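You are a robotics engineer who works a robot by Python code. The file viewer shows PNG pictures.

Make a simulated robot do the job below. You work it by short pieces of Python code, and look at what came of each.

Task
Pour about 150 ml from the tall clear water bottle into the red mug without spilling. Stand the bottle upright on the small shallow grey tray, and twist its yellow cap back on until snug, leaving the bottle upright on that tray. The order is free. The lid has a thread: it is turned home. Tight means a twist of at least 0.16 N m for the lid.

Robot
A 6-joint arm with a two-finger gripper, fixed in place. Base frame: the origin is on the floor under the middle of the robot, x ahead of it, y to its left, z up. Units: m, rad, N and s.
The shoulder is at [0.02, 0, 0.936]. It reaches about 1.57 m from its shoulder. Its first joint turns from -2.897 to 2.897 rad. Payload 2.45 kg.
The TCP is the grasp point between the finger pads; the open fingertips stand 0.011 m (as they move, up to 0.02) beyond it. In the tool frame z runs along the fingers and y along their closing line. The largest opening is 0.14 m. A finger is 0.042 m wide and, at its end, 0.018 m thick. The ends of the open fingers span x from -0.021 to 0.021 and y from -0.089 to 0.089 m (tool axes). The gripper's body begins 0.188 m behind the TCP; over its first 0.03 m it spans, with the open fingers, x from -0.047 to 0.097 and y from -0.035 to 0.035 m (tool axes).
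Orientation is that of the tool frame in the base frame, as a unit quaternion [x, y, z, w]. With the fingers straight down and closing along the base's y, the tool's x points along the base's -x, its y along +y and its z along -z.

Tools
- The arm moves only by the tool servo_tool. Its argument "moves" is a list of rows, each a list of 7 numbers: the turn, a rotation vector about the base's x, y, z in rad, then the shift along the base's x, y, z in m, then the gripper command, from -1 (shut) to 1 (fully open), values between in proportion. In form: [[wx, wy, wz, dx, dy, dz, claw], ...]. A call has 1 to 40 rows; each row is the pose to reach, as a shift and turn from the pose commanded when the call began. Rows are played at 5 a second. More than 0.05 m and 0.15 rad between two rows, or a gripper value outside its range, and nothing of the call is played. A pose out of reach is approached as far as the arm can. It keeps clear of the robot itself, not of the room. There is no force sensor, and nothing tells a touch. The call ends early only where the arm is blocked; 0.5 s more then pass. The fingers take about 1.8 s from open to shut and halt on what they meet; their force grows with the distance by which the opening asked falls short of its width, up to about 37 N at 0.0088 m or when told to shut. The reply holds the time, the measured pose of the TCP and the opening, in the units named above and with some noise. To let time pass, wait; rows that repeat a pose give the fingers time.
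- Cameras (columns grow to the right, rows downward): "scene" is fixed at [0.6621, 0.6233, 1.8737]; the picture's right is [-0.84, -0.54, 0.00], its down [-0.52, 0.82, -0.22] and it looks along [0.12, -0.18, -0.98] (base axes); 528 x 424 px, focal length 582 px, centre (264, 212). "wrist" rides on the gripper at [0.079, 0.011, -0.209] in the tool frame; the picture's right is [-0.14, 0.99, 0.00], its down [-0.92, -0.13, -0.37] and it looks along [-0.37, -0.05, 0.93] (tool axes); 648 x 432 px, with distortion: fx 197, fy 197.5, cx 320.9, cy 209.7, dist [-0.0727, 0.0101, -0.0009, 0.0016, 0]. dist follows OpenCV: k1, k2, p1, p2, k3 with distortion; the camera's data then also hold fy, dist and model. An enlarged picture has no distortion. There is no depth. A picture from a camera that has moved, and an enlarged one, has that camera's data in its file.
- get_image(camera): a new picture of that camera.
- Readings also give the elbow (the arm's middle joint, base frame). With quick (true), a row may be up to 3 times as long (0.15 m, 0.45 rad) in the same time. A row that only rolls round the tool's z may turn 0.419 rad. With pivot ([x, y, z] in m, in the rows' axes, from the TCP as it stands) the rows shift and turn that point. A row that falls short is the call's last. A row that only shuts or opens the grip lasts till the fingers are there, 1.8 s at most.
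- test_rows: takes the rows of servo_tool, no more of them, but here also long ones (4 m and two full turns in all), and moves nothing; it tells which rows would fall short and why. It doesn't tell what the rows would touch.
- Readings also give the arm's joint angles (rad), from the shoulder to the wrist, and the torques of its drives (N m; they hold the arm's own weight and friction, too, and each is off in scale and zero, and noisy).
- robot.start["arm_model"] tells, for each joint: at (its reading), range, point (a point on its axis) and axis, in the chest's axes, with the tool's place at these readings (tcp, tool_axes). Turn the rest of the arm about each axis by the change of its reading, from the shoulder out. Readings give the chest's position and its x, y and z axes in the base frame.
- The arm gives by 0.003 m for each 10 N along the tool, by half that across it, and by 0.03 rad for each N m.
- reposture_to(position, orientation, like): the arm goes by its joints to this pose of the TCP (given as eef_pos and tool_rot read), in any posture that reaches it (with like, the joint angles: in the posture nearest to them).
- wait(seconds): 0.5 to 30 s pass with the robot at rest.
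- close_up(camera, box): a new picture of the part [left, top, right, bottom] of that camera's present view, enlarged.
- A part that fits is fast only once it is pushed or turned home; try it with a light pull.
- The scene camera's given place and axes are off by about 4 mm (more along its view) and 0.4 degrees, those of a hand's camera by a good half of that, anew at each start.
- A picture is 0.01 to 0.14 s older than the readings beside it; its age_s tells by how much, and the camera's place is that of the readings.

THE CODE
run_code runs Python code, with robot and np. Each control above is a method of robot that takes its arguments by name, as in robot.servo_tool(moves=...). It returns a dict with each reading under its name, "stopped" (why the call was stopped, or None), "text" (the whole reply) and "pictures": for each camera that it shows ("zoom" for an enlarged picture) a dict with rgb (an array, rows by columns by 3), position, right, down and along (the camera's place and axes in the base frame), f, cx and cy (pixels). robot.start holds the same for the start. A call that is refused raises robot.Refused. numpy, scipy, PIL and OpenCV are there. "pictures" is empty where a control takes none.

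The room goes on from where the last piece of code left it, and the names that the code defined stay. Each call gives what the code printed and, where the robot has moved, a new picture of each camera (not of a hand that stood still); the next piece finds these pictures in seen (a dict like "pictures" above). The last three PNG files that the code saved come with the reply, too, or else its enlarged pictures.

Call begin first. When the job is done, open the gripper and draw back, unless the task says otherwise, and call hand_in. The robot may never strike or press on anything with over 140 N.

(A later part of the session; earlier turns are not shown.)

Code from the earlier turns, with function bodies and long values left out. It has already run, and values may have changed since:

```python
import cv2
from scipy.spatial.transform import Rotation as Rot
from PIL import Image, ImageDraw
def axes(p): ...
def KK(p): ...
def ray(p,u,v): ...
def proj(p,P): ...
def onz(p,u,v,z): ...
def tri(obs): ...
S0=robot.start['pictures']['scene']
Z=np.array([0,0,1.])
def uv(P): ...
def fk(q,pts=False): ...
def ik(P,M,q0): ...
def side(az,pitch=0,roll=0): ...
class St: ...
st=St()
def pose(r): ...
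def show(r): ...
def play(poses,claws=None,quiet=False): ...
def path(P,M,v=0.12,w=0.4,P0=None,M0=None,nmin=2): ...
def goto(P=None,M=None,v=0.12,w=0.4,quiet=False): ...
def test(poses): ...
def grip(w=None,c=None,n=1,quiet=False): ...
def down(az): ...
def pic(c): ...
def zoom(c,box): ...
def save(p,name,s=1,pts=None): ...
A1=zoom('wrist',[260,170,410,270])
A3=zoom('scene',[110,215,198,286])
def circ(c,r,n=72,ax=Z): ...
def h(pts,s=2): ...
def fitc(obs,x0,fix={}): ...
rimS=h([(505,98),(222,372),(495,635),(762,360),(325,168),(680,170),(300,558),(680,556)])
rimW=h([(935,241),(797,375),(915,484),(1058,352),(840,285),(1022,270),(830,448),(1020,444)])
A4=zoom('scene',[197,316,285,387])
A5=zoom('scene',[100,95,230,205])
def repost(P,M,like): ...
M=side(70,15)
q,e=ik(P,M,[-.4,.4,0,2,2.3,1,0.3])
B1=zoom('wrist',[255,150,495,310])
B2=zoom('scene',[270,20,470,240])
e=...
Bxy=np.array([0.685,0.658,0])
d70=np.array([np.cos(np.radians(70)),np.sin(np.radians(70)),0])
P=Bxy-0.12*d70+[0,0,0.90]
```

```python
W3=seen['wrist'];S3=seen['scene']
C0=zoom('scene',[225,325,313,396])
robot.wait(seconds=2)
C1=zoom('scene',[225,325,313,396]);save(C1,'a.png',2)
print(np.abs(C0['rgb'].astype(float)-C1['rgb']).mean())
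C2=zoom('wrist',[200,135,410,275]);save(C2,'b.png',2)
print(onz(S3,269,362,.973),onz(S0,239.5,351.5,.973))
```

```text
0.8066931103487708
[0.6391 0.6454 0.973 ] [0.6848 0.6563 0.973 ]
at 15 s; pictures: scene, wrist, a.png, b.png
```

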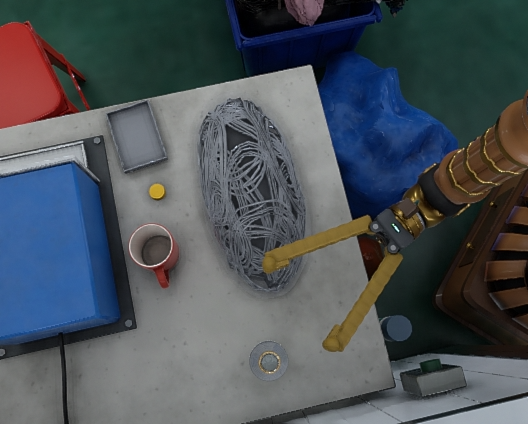

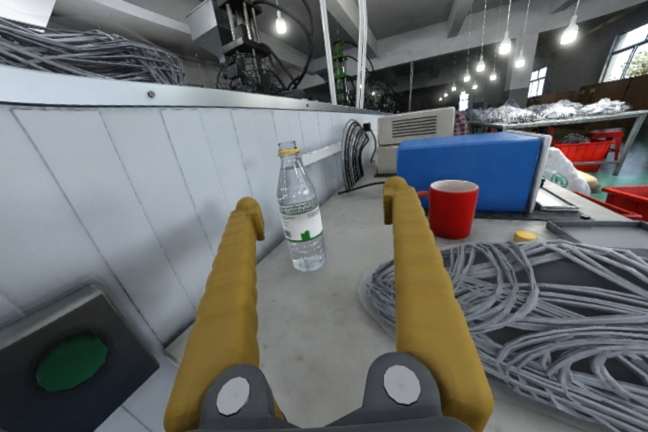

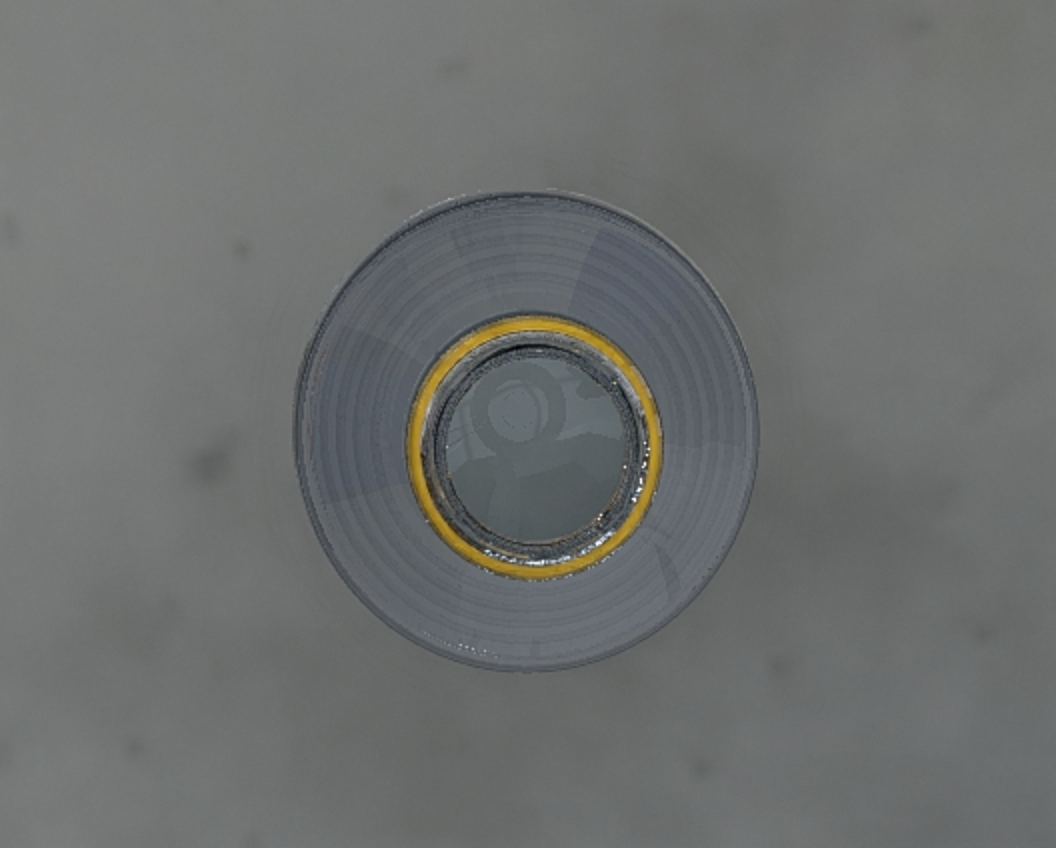

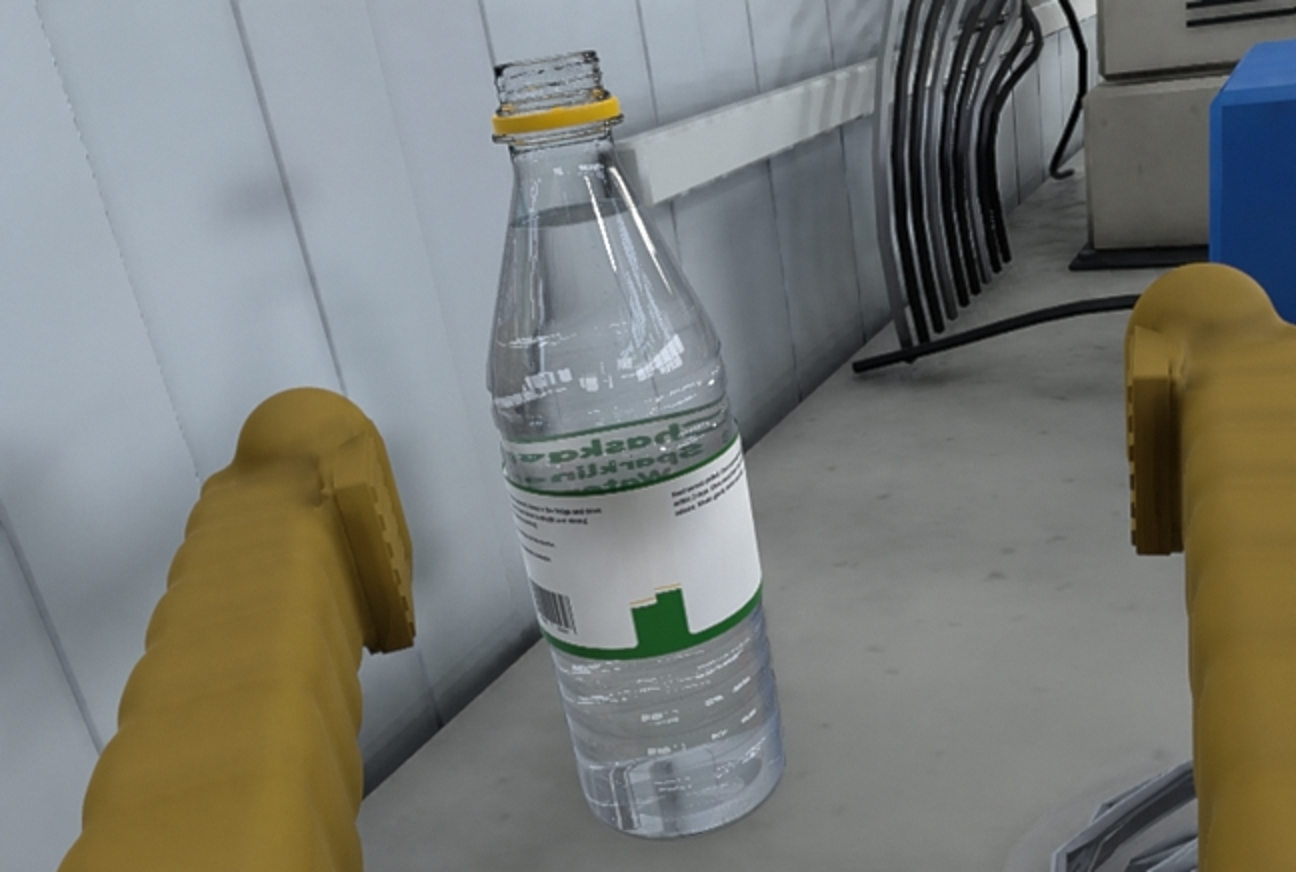

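```python
P,e=tri([(C1,*h((536,449))),(C2,*h((546,57)))]);print('mouth',P,e)
def rect(p,c,ax,z0,z1,w=0.045,s=4000):
    ax=np.array(ax,float);d=np.array(c)-p['position'];d-=ax*(d@ax);d/=np.linalg.norm(d);e=np.cross(d,ax)
    xs=np.arange(-w,w,1/s);zs=np.arange(z1,z0,-1/s)
    X,Zz=np.meshgrid(xs,zs);Pt=np.array(c)+X[...,None]*e+Zz[...,None]*ax
    q=proj(p,Pt.reshape(-1,3)).reshape(*X.shape,2).astype(np.float32)
    im=Image.fromarray(cv2.remap(p['rgb'],q[...,0],q[...,1],cv2.INTER_CUBIC));dr=ImageDraw.Draw(im)
    for z in np.arange(np.ceil(z0*100),z1*100):
        y=(z1-z/100)*s;dr.line([0,y,12,y],fill=(255,0,0));dr.text((14,y-5),'%d'%(z*10),fill=(255,0,0))
    for x in np.arange(-np.floor(w*100),w*100):
        xx=(x/100+w)*s;dr.line([xx,0,xx,10],fill=(255,0,0))
    return im
Bxy=np.array([P[0],P[1],0])
Ct=zoom('wrist',[240,135,348,207]);Cb=zoom('wrist',[245,200,360,277])
rect(C2,Bxy,Z,.735,.985).save('a.png')
save(Ct,'b.png',2);save(Cb,'c.png',2)
print(C2['position'])
```

```text
mouth [0.6385 0.6455 0.9737] [0.0006 0.0006]
[0.5841 0.3445 0.9798]
at 15 s; pictures: a.png, b.png, c.png
```

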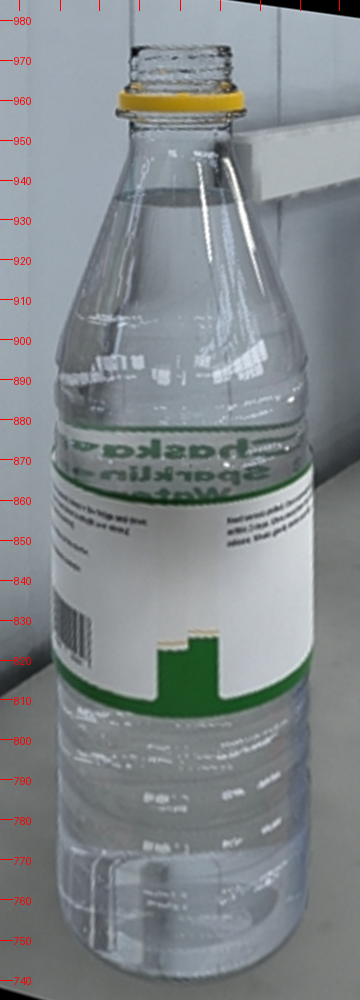

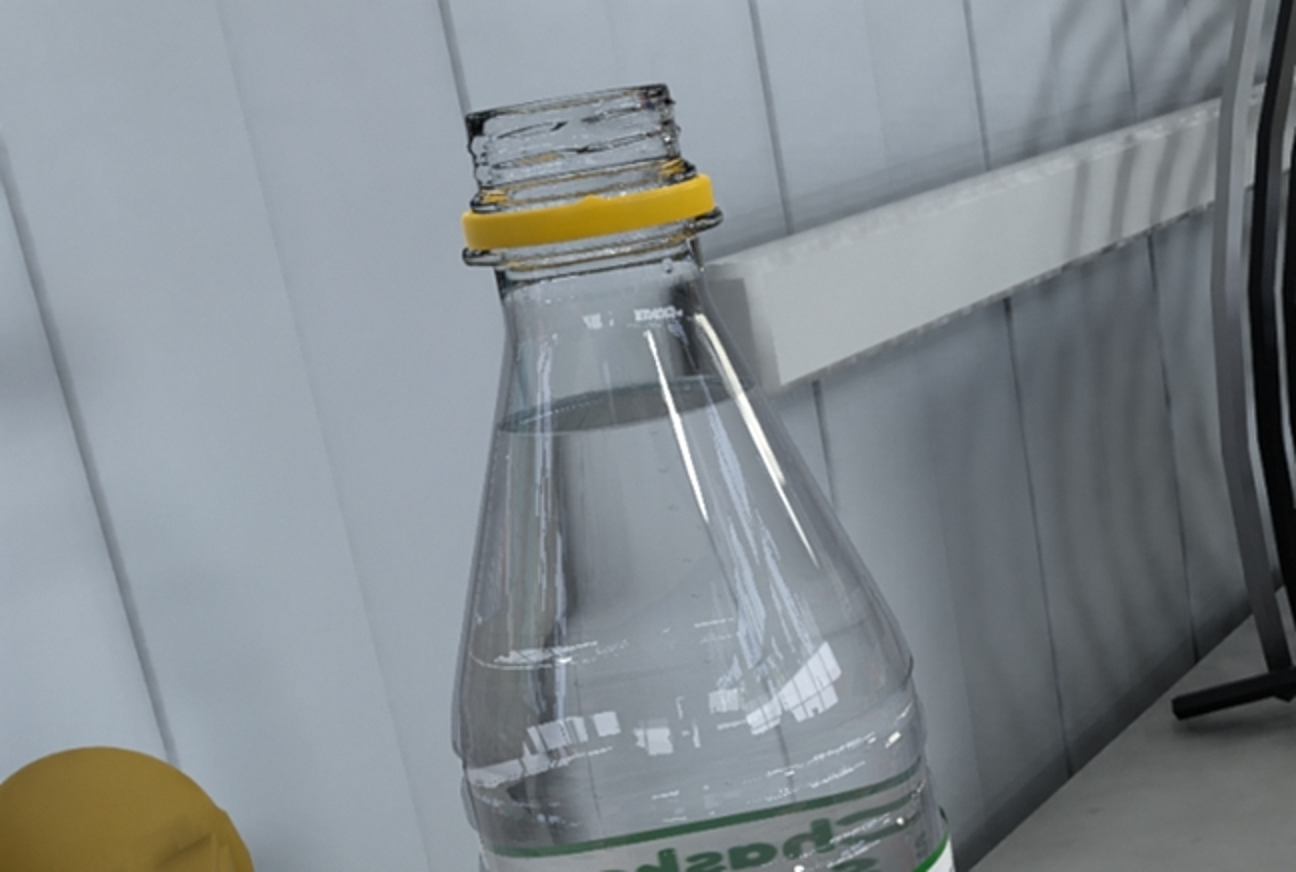

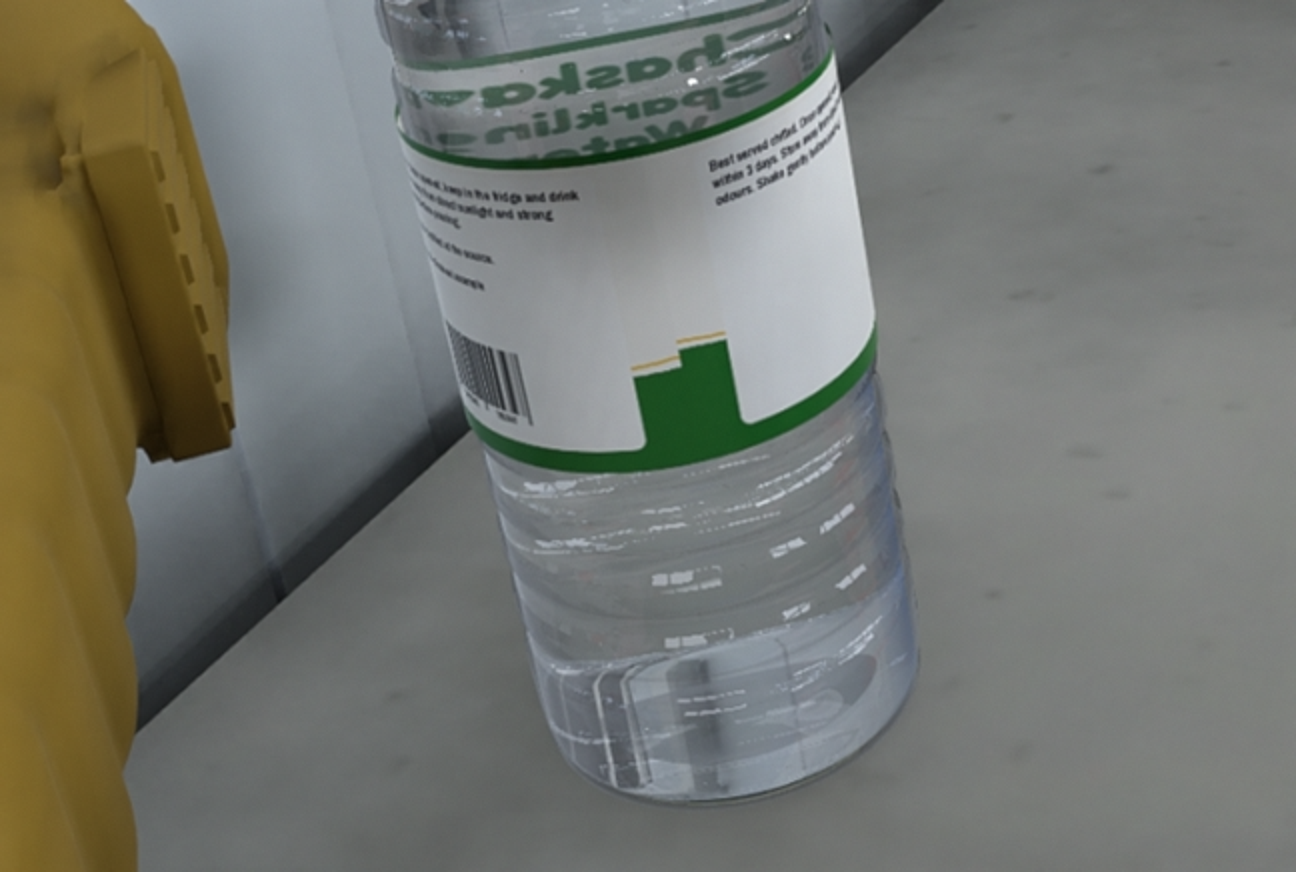

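```python
ZT=0.760;ZM=0.9735
pz=np.array([.760,.765,.80,.82,.87,.885,.895,.905,.915,.925,.936,.945,.952,.9735]);pr=np.array([.027,.031,.0315,.0325,.0325,.0315,.0315,.0287,.025,.021,.0165,.0135,.0125,.0125])
hs=np.arange(.7625,ZM,.0002);rin=np.interp(hs,pz,pr)-np.where(hs>.95,.0013,.0007)
def vol_level(z): return np.sum(np.pi*rin[hs<z]**2)*.0002*1e6
def vol_tilt(th,head=0):
    th=np.radians(th);rl=rin[-1]
    # liquid where  h cos - x sin < level (x toward pour side)
    lev=ZM*np.cos(th)-rl*np.sin(th)+head
    x=np.clip((hs*np.cos(th)-lev)/np.sin(th)/rin,-1,1)
    return np.sum(rin**2*(np.arccos(x)-x*np.sqrt(1-x*x)))*.0002*1e6
V0=vol_level(.936);print('V0',V0,'full',vol_level(ZM))
for th in [50,55,58,60,62,65,68,70,72,74,76,78,79,80,81,82,83,84,85,86,88,90]: print(th,round(V0-vol_tilt(th),1),round(V0-vol_tilt(th,.002),1),round(V0-vol_tilt(th,.005),1))
for z in [.90,.89,.88,.875,.87,.865,.86]: print(z,V0-vol_level(z))
MG=side(72,15);dG=MG[:,2]
PG=Bxy+[0,0,.846]+0.002*dG
pre=PG-0.085*dG
print(pre,ik(PG,MG,st.last['joint angles']))
grip(w=0.11,quiet=True)
r=goto(pre,MG,v=0.06,w=0.25)
```

```text
V0 481.6754883502298 full 499.2317469184673
50 -12.2 -13.4 -15.0
55 -10.9 -12.4 -14.3
58 -9.5 -11.5 -13.8
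60 -7.8 -10.6 -13.4
62 -5.2 -8.9 -12.7
65 1.3 -3.9 -10.3
68 11.0 4.2 -4.6
70 20.1 12.0 1.2
72 31.7 22.1 9.2
74 46.9 35.5 20.0
76 66.9 53.3 34.6
78 93.4 77.2 54.6
79 110.1 92.2 67.2
80 129.2 109.9 82.3
81 149.7 129.6 100.1
82 171.3 150.5 119.8
83 193.5 172.4 140.8
84 216.2 194.8 162.6
85 239.2 217.7 185.1
86 262.3 240.8 208.0
88 308.0 287.0 254.4
90 352.1 332.1 300.4
0.9 61.44171715217925
0.89 90.57705275607094
0.88 120.541307271677
0.875 135.93038701704853
0.87 151.6489849251965
0.865 167.53350570027726
0.86 183.41802647535798
[0.6137 0.5692 0.8675] (array([-0.5941,  0.6675,  0.    ,  2.2676,  2.4324,  1.1489,  0.1388]), np.float64(4.944271970910749e-15))
t 17.2 P [0.6128 0.5699 0.8664] dP mm [-0.9  0.7 -1.1] dR [ 0.0016 -0.0011  0.0002] w 0.1101 stopped None
   q [-0.506, 0.602, 0.0, 2.384, 2.356, 1.199, 0.112] tq [-5.04, -56.14, 1.33, -5.54, 0.11, 1.38, -0.37]
at 17 s; pictures: scene, wrist
```

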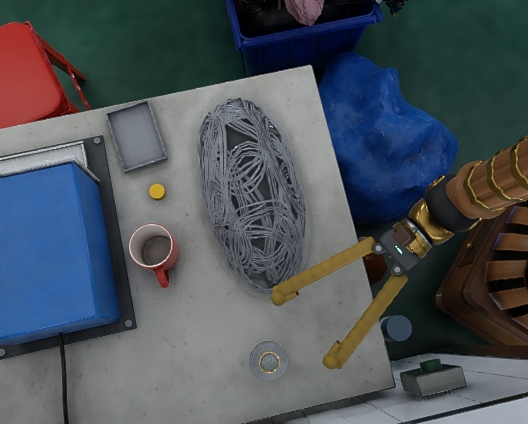

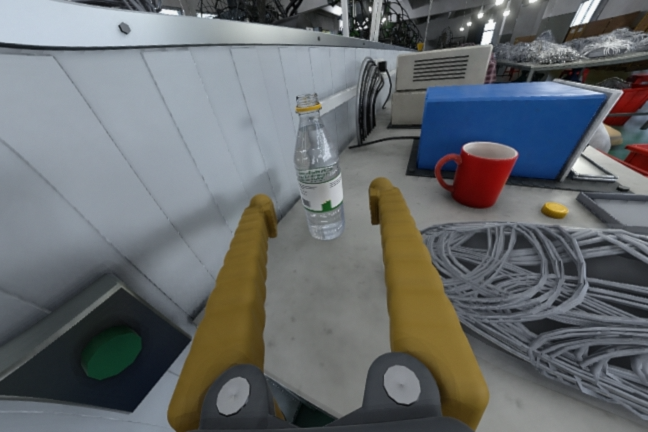

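```python
D0=zoom('wrist',[215,85,455,245]);rect(D0,Bxy,Z,.735,.985).save('a.png')
r=goto(PG,MG,v=0.05)
D1=zoom('scene',[215,300,345,404]);save(D1,'b.png',2)
```

```text
t 19.4 P [0.6401 0.6464 0.8453] dP mm [ 1.  -0.9 -0.2] dR [ 0.0016 -0.0011  0.0002] w 0.1101 stopped None
   q [-0.593, 0.667, 0.0, 2.265, 2.429, 1.147, 0.141] tq [-5.14, -62.82, 0.84, -7.01, 0.21, 1.2, -0.41]
at 19 s; pictures: scene, wrist, a.png, b.png
```

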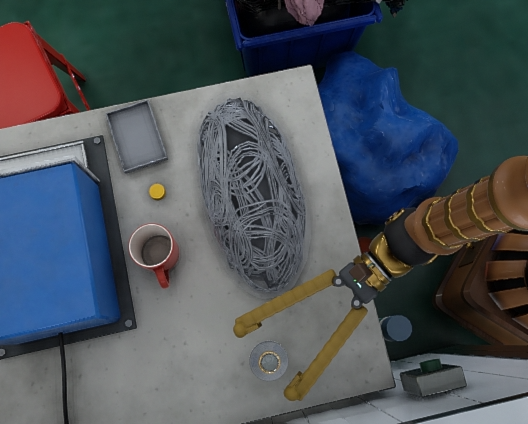

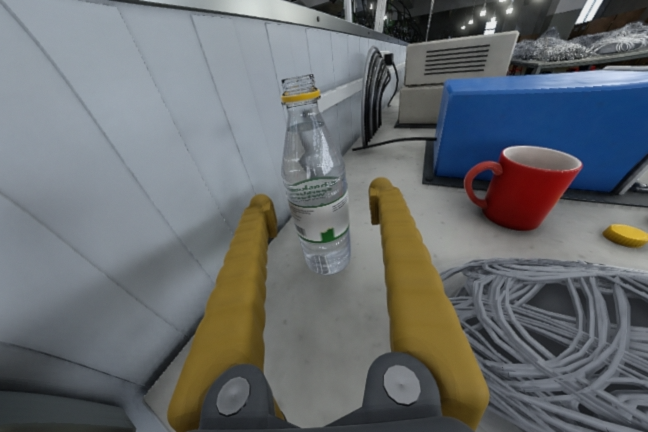

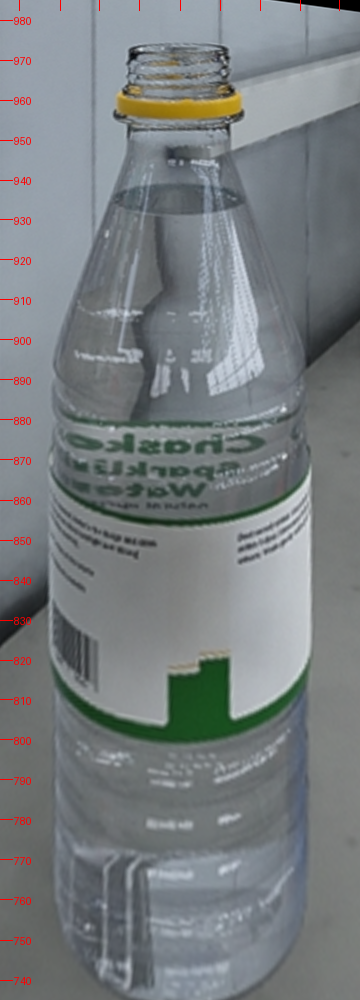

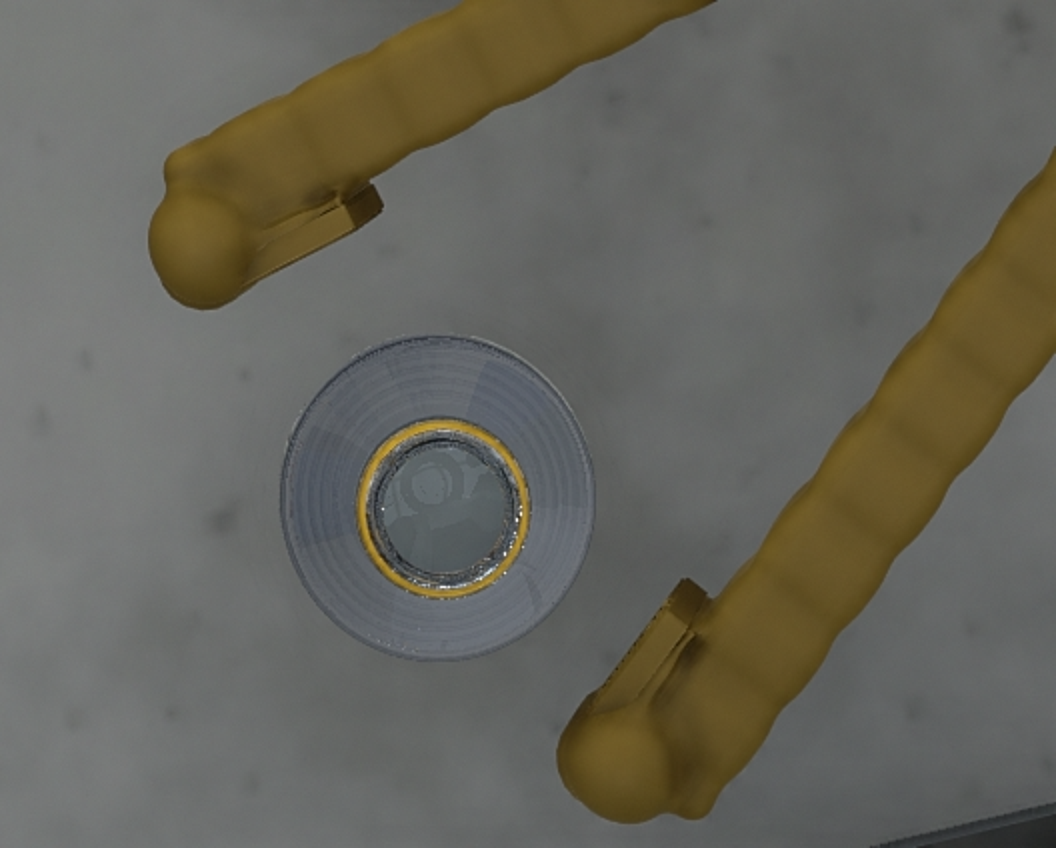

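```python
def gripto(w,n=5,quiet=False):
    c=2*w/0.14-1
    cs=list(np.linspace(st.claw,c,n+1)[1:])+[c]*2
    return play([(st.P,st.M)]*len(cs),cs,quiet)
gripto(0.072)
r=gripto(0.057)
D2=zoom('scene',[215,300,345,404]);save(D2,'b.png',2)
D3=zoom('wrist',[150,60,490,286]);save(D3,'a.png',2)
```

```text
t 21.4 P [0.6405 0.6486 0.8455] dP mm [1.4 1.3 0. ] dR [ 0.0009 -0.0001 -0.0007] w 0.0718 stopped None
   q [-0.593, 0.667, 0.0, 2.265, 2.431, 1.147, 0.14] tq [-5.31, -63.61, 1.37, -7.11, 0.03, 1.24, -0.32]
t 23.4 P [0.6403 0.6488 0.8457] dP mm [1.2 1.5 0.2] dR [ 0.0006 -0.0018  0.0015] w 0.0629 stopped None
   q [-0.593, 0.667, 0.0, 2.265, 2.431, 1.147, 0.138] tq [-4.29, -61.86, 1.38, -5.73, 0.32, 0.74, -0.35]
at 23 s; pictures: scene, wrist, b.png, a.png
```

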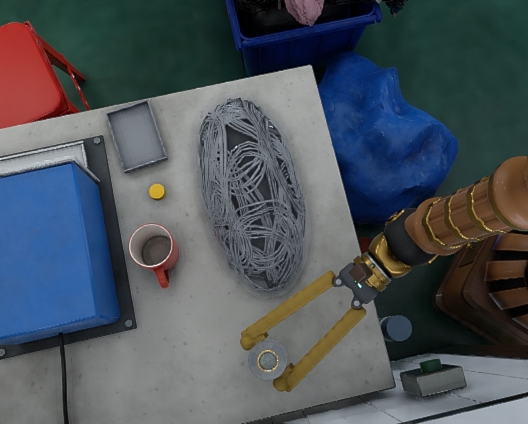

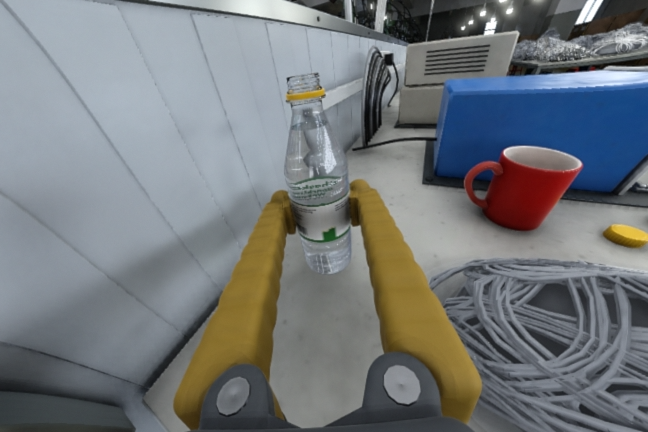

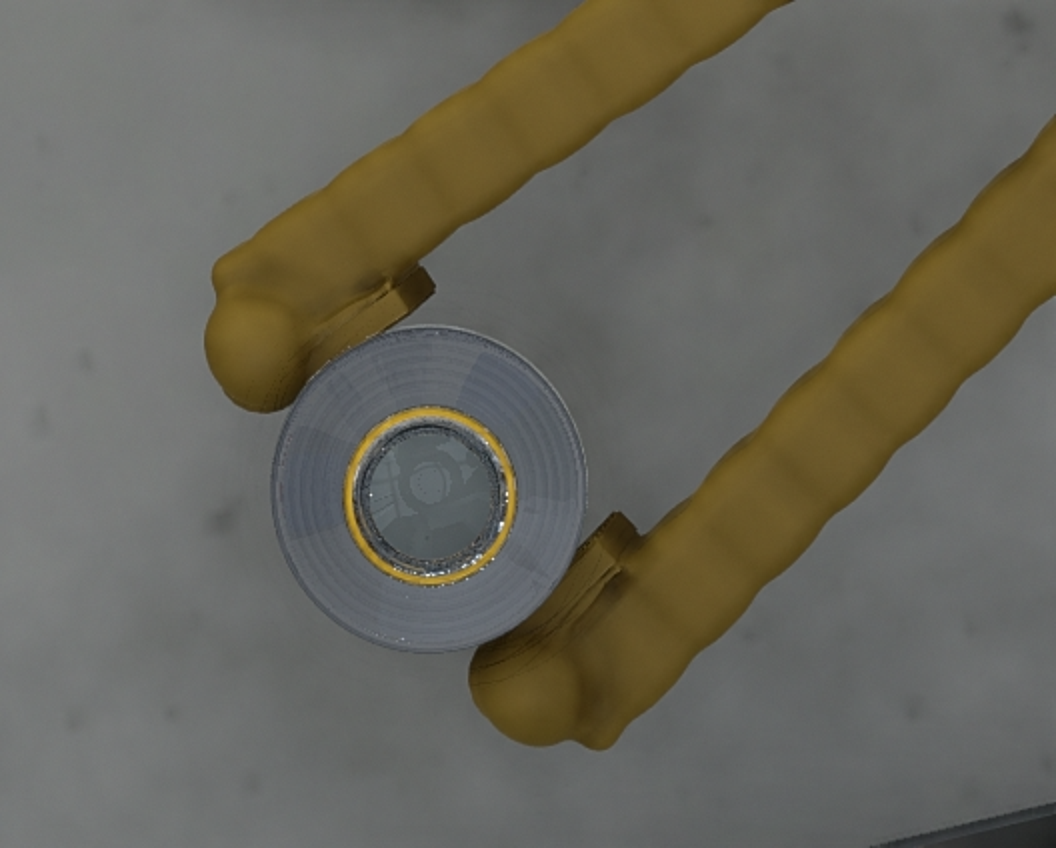

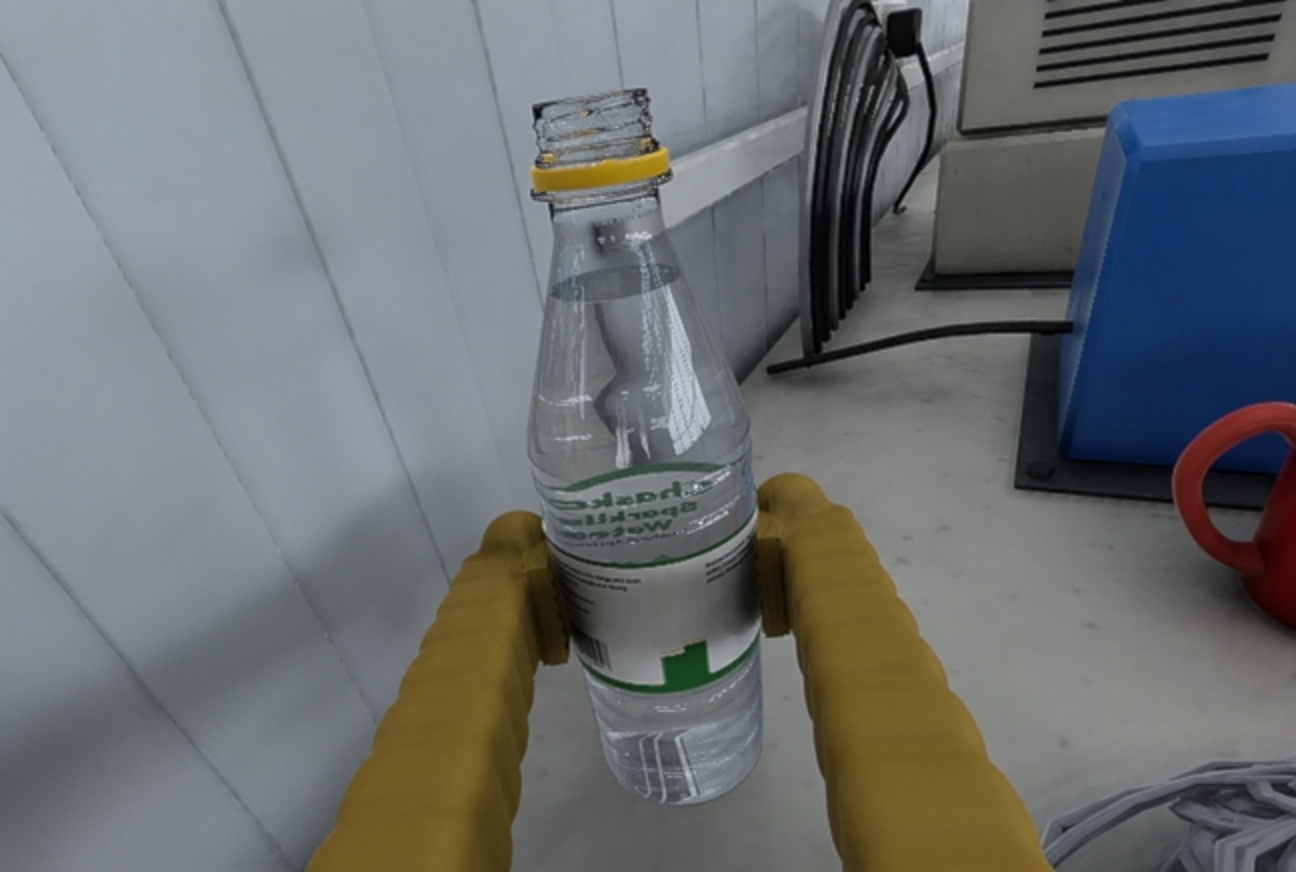

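```python
goto(st.P+[0,0,.06],v=0.04)
r=goto([0.76,0.62,0.91],v=0.05)
robot.wait(seconds=1)
E1=zoom('wrist',[150,60,490,286]);save(E1,'a.png',2)
c=proj(S0,[0.76,0.62,1.0]);E2=zoom('scene',[c[0]-65,c[1]-52,c[0]+65,c[1]+52]);save(E2,'b.png',2)
```

```text
t 25.3 P [0.6399 0.6467 0.9042] dP mm [ 0.8 -0.6 -1.3] dR [-0.001   0.0005  0.0013] w 0.0629 stopped None
   q [-0.593, 0.574, 0.0, 2.262, 2.398, 1.073, 0.213] tq [-4.26, -64.18, 1.14, -10.91, 0.54, 2.92, -0.41]
t 28.1 P [0.76   0.6193 0.9101] dP mm [ 0.  -0.7  0.1] dR [-0.      0.0012 -0.    ] w 0.0629 stopped None
   q [-0.468, 0.63, 0.0, 2.086, 2.211, 1.028, 0.351] tq [-5.23, -70.66, 0.89, -12.8, 0.69, 2.76, -0.46]
at 29 s; pictures: scene, wrist, a.png, b.png
```

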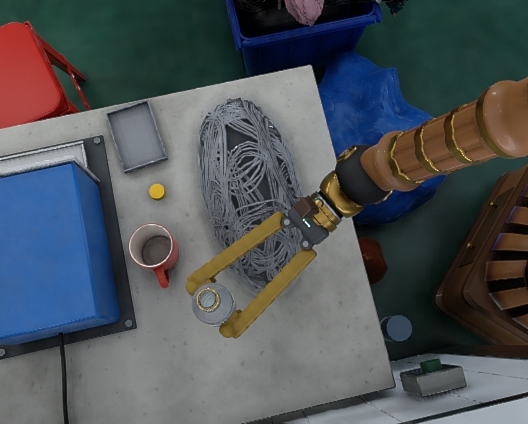

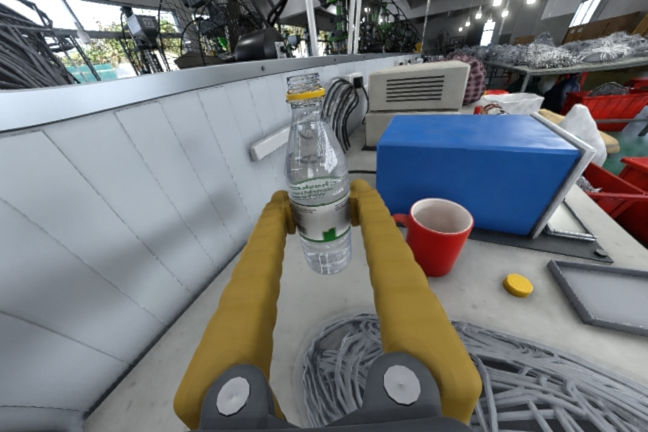

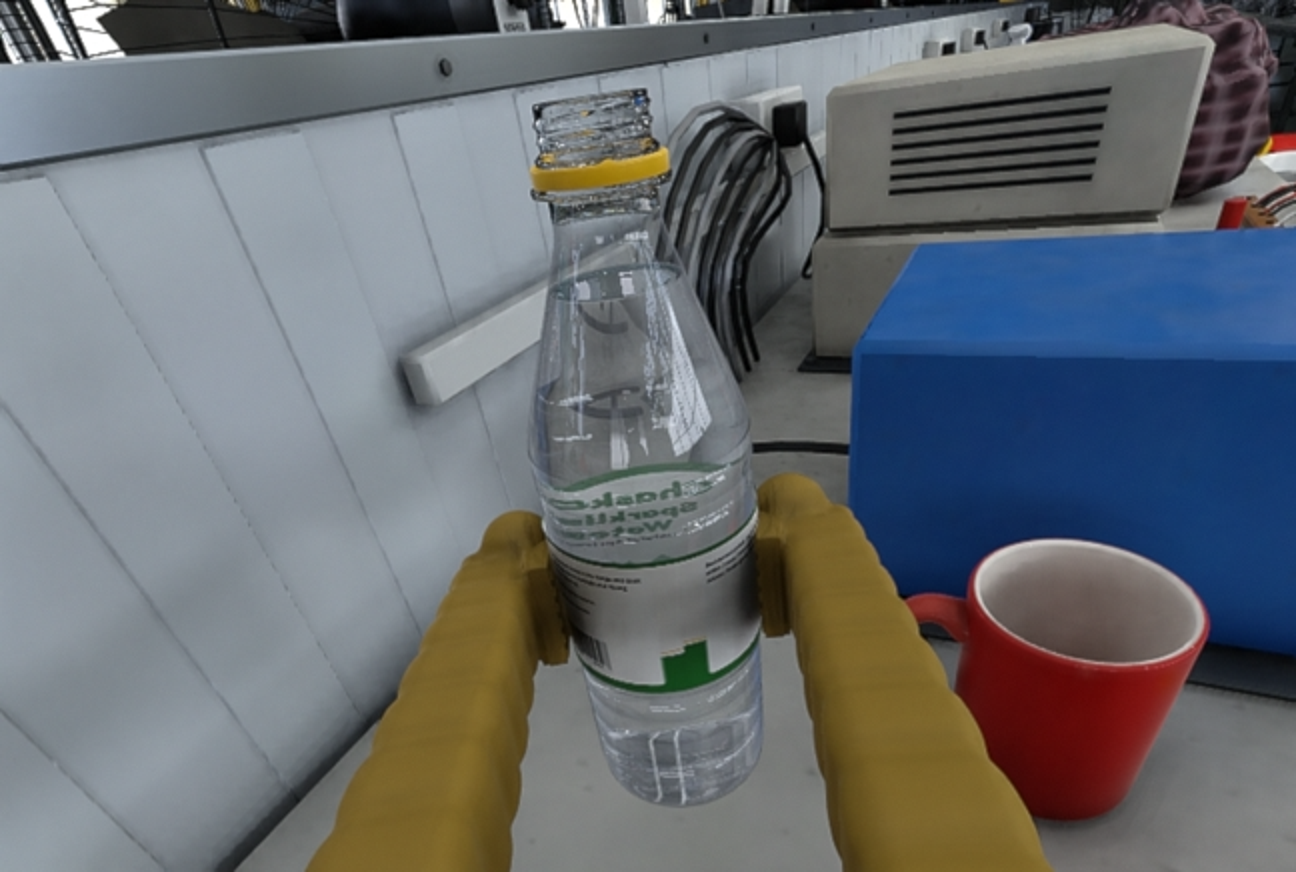

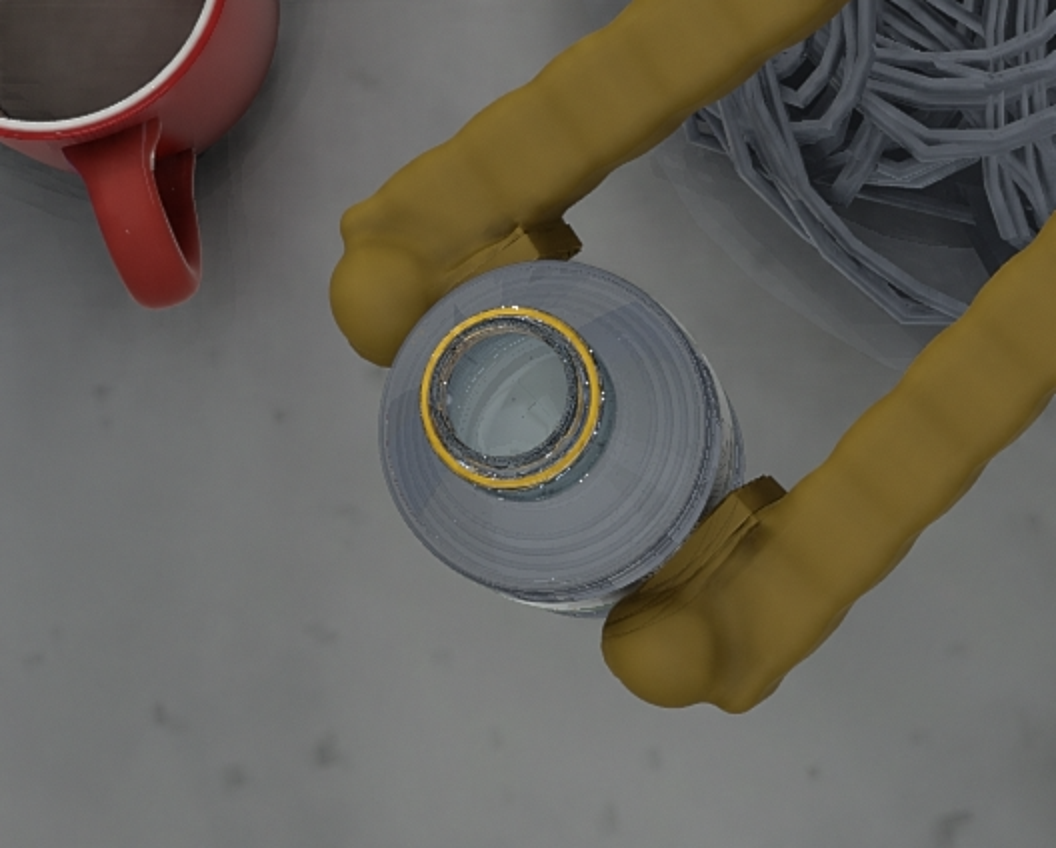

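```python
Pm,e=tri([(E1,*h((590,96))),(E2,*h((507,393)))]);print(Pm,e,Pm-st.P)
Pm0,e=tri([(D3,*h((590,96))),(D2,*h((430,492)))]);print(Pm0,e,Pm0-PG)
m_t=st.M.T@(Pm-st.P)
# axis: through label centre
lab=onz(D2,*h((429,489)),.885);print('shoulder c',lab,lab-PG)
a_w=np.array([0.0105,-0.0035,1.]);a_w/=np.linalg.norm(a_w);a_t=MG.T@a_w
print('mouth tool',m_t,'axis tool',a_t)
print('mug rim (wrist)',fitc([(E1,h([(1060,539),(967,582),(1130,672),(1209,622),(1010,640),(1160,565)]))],[.92,.59,.859,.04],{3:.0395}))
print('handle tip',onz(E2,*h((168,305)),.83))
MUG=np.array([.9187,.592,.859])
def pourpose(th,azn=82,lipoff=-0.010,hgt=None):
    n=np.array([np.cos(np.radians(azn)),np.sin(np.radians(azn)),0]);p=np.cross(n,Z)
    R0=Rot.align_vectors([Z],[MG@a_t])[0].as_matrix()@MG
    R0=Rot.from_rotvec([0,0,np.radians(azn-12-72)]).as_matrix()@R0
    t=np.radians(th);M=Rot.from_rotvec(n*t).as_matrix()@R0
    lip=MUG+lipoff*p+[0,0,hgt]
    mouth=lip-0.0115*(np.cos(t)*p-np.sin(t)*Z)
    return mouth-M@m_t,M
def bottlepts(P,M):
    a=M@a_t;m=P+M@m_t
    zz=np.arange(.76,.9736,.002);rr=np.interp(zz,pz,pr);rr[(zz>.955)&(zz<.963)]=.0163
    return np.vstack([circ(m-(ZM-z)*a,r_,36,a+1e-9) for z,r_ in zip(zz,rr)])
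from scipy.spatial import cKDTree
hd=np.array([-.78,.62,0]);hl=np.cross(Z,hd)
mugpts=np.vstack([circ(MUG-[0,0,dz],rr_,120) for dz,rr_ in [(0,.036),(0,.0395),(.005,.0395),(.01,.0395),(.02,.0395),(.03,.0395)]]+[np.array([MUG+hd*a_+hl*b-Z*c for a_,c in [(.04,.008),(.05,.005),(.06,.006),(.068,.012),(.074,.022),(.075,.035),(.07,.05),(.06,.062)] for b in (-.008,0,.008)])])
kd=cKDTree(mugpts)
for th in [50,55,60,65,70,75,80,84]:
    out=[]
    for hg in [.02,.025,.03,.035,.04,.05,.06,.07]:
        B=bottlepts(*pourpose(th,hgt=hg));out.append('%d:%d/%d'%(hg*1e3,kd.query(B)[0].min()*1e3,(B[:,2].min()-.76)*1e3))
    P,M=pourpose(th,hgt=.04);print(th,out,P,ik(P,M,st.last['joint angles'])[0])
```

```text
[0.7621 0.6174 1.0372] [0.0009 0.0009] [ 0.0021 -0.0026  0.1272]
[0.6419 0.6442 0.9727] [0. 0.] [ 0.0028 -0.0031  0.1273]
shoulder c [0.6404 0.6459 0.885 ] [ 0.0013 -0.0014  0.0395]
mouth tool [ 0.1224  0.0028 -0.0346] axis tool [ 0.9658  0.0111 -0.2589]
mug rim (wrist) (array([0.9156, 0.5884, 0.8589, 0.0395]), np.float64(0.0003345170595167671))
handle tip [0.8592 0.6403 0.83  ]
50 ['20:0/-30', '25:0/-25', '30:0/-20', '35:0/-15', '40:2/-10', '50:4/0', '60:9/9', '70:15/19'] [0.8046 0.6101 0.8268] [-0.3833  0.7859  0.      1.882   1.8242  1.0755  1.3865]
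55 ['20:0/-16', '25:0/-11', '30:1/-6', '35:3/-1', '40:5/3', '50:9/13', '60:15/23', '70:21/33'] [0.7988 0.6109 0.8362] [-0.3814  0.7792  0.      1.8765  1.7925  1.0932  1.4937]
60 ['20:0/-1', '25:1/3', '30:4/8', '35:7/13', '40:10/18', '50:15/28', '60:21/38', '70:27/48'] [0.7938 0.6116 0.8462] [-0.3793  0.7734  0.      1.8696  1.7633  1.1134  1.5997]
65 ['20:1/13', '25:4/18', '30:8/23', '35:11/28', '40:14/33', '50:20/43', '60:27/53', '70:34/63'] [0.7897 0.6122 0.8565] [-0.3767  0.7685  0.      1.8615  1.7369  1.136   1.7043]
70 ['20:4/29', '25:8/34', '30:12/39', '35:15/44', '40:19/49', '50:26/59', '60:33/69', '70:41/79'] [0.7864 0.6126 0.8672] [-0.3739  0.7646  0.      1.8522  1.7134  1.1606  1.8074]
75 ['20:7/46', '25:11/51', '30:15/56', '35:19/61', '40:23/66', '50:31/76', '60:39/86', '70:47/96'] [0.7842 0.6129 0.8781] [-0.3708  0.7617  0.      1.8418  1.6931  1.1869  1.9089]
80 ['20:10/63', '25:14/68', '30:19/73', '35:23/78', '40:27/83', '50:36/93', '60:44/103', '70:53/113'] [0.7828 0.6131 0.8892] [-0.3675  0.7599  0.      1.8303  1.6761  1.2146  2.0089]
84 ['20:13/77', '25:17/82', '30:22/87', '35:26/92', '40:30/97', '50:39/107', '60:48/117', '70:57/127'] [0.7825 0.6132 0.8981] [-0.3647  0.7592  0.      1.8205  1.6649  1.2375  2.0878]
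at 29 s; pictures: none, as the robot has not moved
```

```python
def hg(th): return np.interp(th,[40,50,55,60,65,70,75,80,84,90],[.105,.075,.06,.048,.04,.034,.029,.026,.025,.025])
LO=-0.013
def pp(th): return pourpose(th,lipoff=LO,hgt=hg(th))
def tilt(th,rate=5,quiet=False):
    n=max(1,int(np.ceil(abs(th-st.th)/rate*5)))
    ths=np.linspace(st.th,th,n+1)[1:]
    r=play([pp(t) for t in ths],quiet=quiet);st.th=th;return r
ps=path(*pp(45),v=0.05,w=0.15)
print(len(ps),min(kd.query(bottlepts(*p))[0].min() for p in ps),min(bottlepts(*p)[:,2].min() for p in ps))
test([pp(t) for t in (45,55,65,75,85,90)])
play(ps);st.th=45
tilt(55,4)
F1=zoom('scene',[110,210,230,306]);save(F1,'b.png',2)
F2=zoom('wrist',[160,10,490,230]);save(F2,'a.png',2)
```

```text
26 0.022399776437463523 0.7871269078315005
every row is in reach
t 34.5 P [0.8079 0.6083 0.8676] dP mm [-0.4 -1.3 -0.3] dR [-0.0025 -0.0027  0.0019] w 0.0623 stopped None
   q [-0.386, 0.731, 0.0, 1.888, 1.824, 1.042, 1.342] tq [-4.62, -77.08, 1.38, -14.59, 1.15, 2.34, -0.4]
t 37.4 P [0.795  0.6108 0.8563] dP mm [-0.8 -0.5  0.1] dR [-0.0014  0.0008  0.0006] w 0.0623 stopped None
   q [-0.384, 0.752, 0.0, 1.881, 1.784, 1.086, 1.517] tq [-4.8, -78.91, 0.79, -14.61, 1.29, 2.32, -0.45]
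at 38 s; pictures: scene, wrist, b.png, a.png
```

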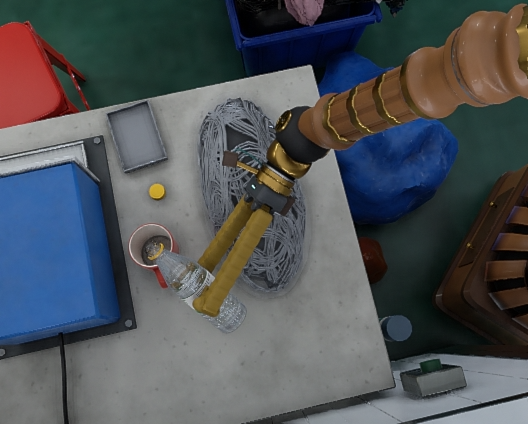

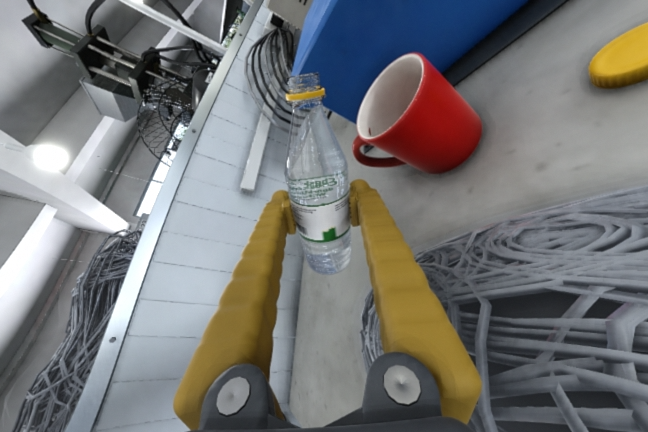

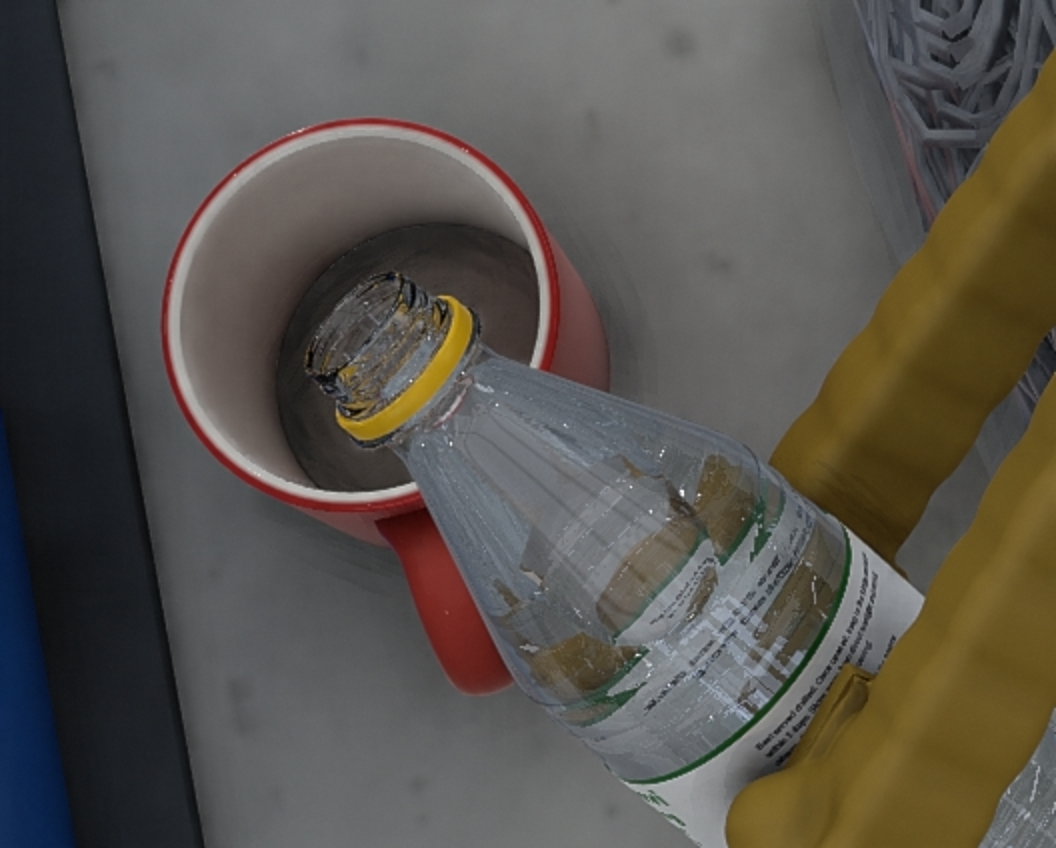

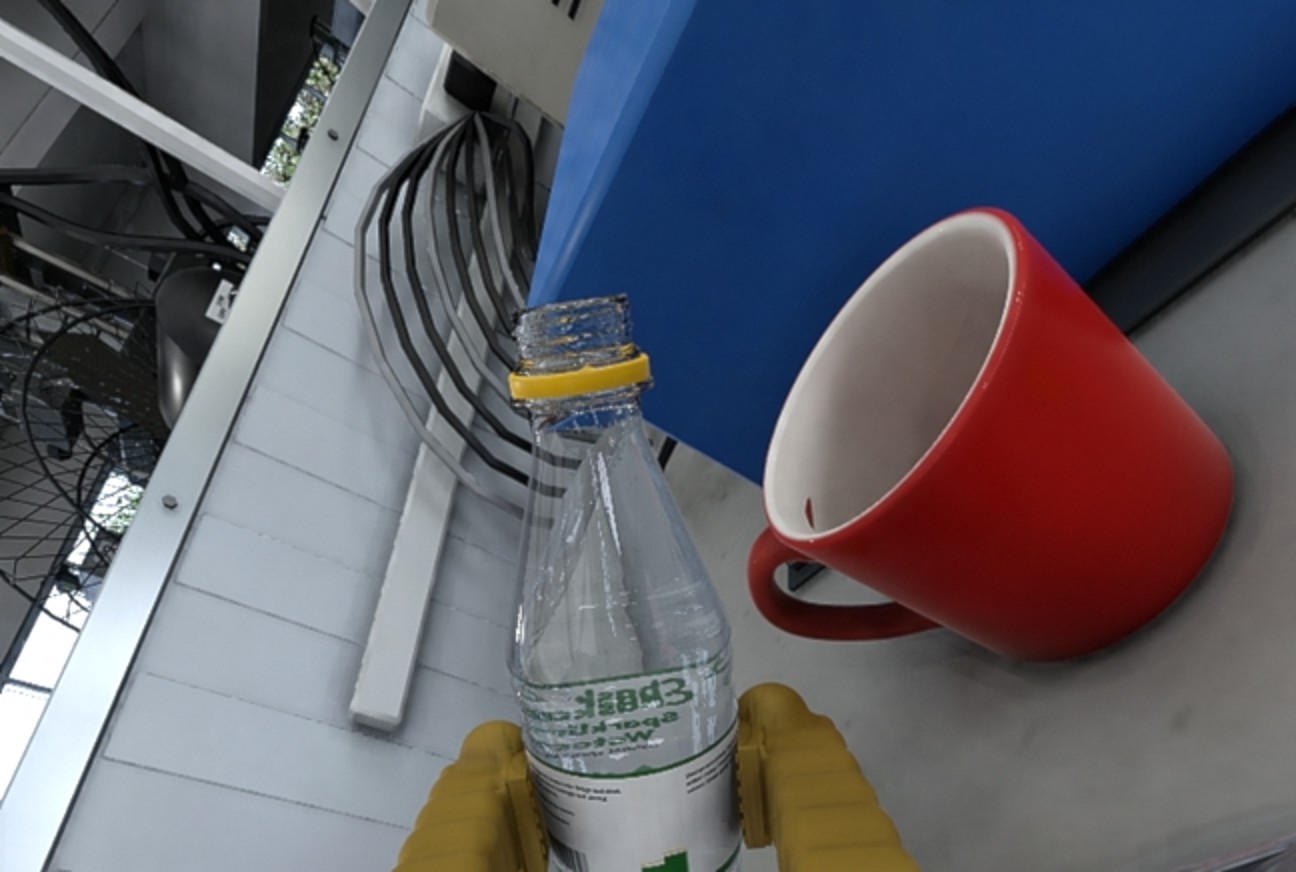

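```python
Pm,e=tri([(F1,*h((352,320))),(F2,*h((570,303)))]);print('mouth',Pm,e,'model',st.P+st.M@m_t)
rimF=h([(985,208),(870,280),(790,395),(764,490),(805,543),(900,500),(985,385),(1022,270)])
print(fitc([(A3,rimS),(A1,rimW),(F2,rimF)],[.92,.59,.857,.04]))
print(fitc([(F2,rimF)],[.92,.59,.859,.04],{2:.859}))
print(fitc([(F1,h([(370,118),(162,320),(355,513),(560,305)]))],[.92,.59,.859,.04],{2:.859}))
save(F2,'a.png',2,np.vstack([circ(MUG,.0395),circ(MUG-[0,0,.099],.038),circ(st.P+st.M@m_t,.0125,24,st.M@a_t)]))
```

```text
mouth [0.9011 0.5958 0.928 ] [0.0004 0.0004] model [0.8993 0.5947 0.9284]
(array([0.9198, 0.5928, 0.8534, 0.0401]), np.float64(0.001103520479203711))
(array([0.9162, 0.5829, 0.859 , 0.038 ]), np.float64(0.0007089439738137224))
(array([0.9182, 0.5917, 0.859 , 0.0399]), np.float64(8.844280265555685e-05))
at 38 s; pictures: a.png
```

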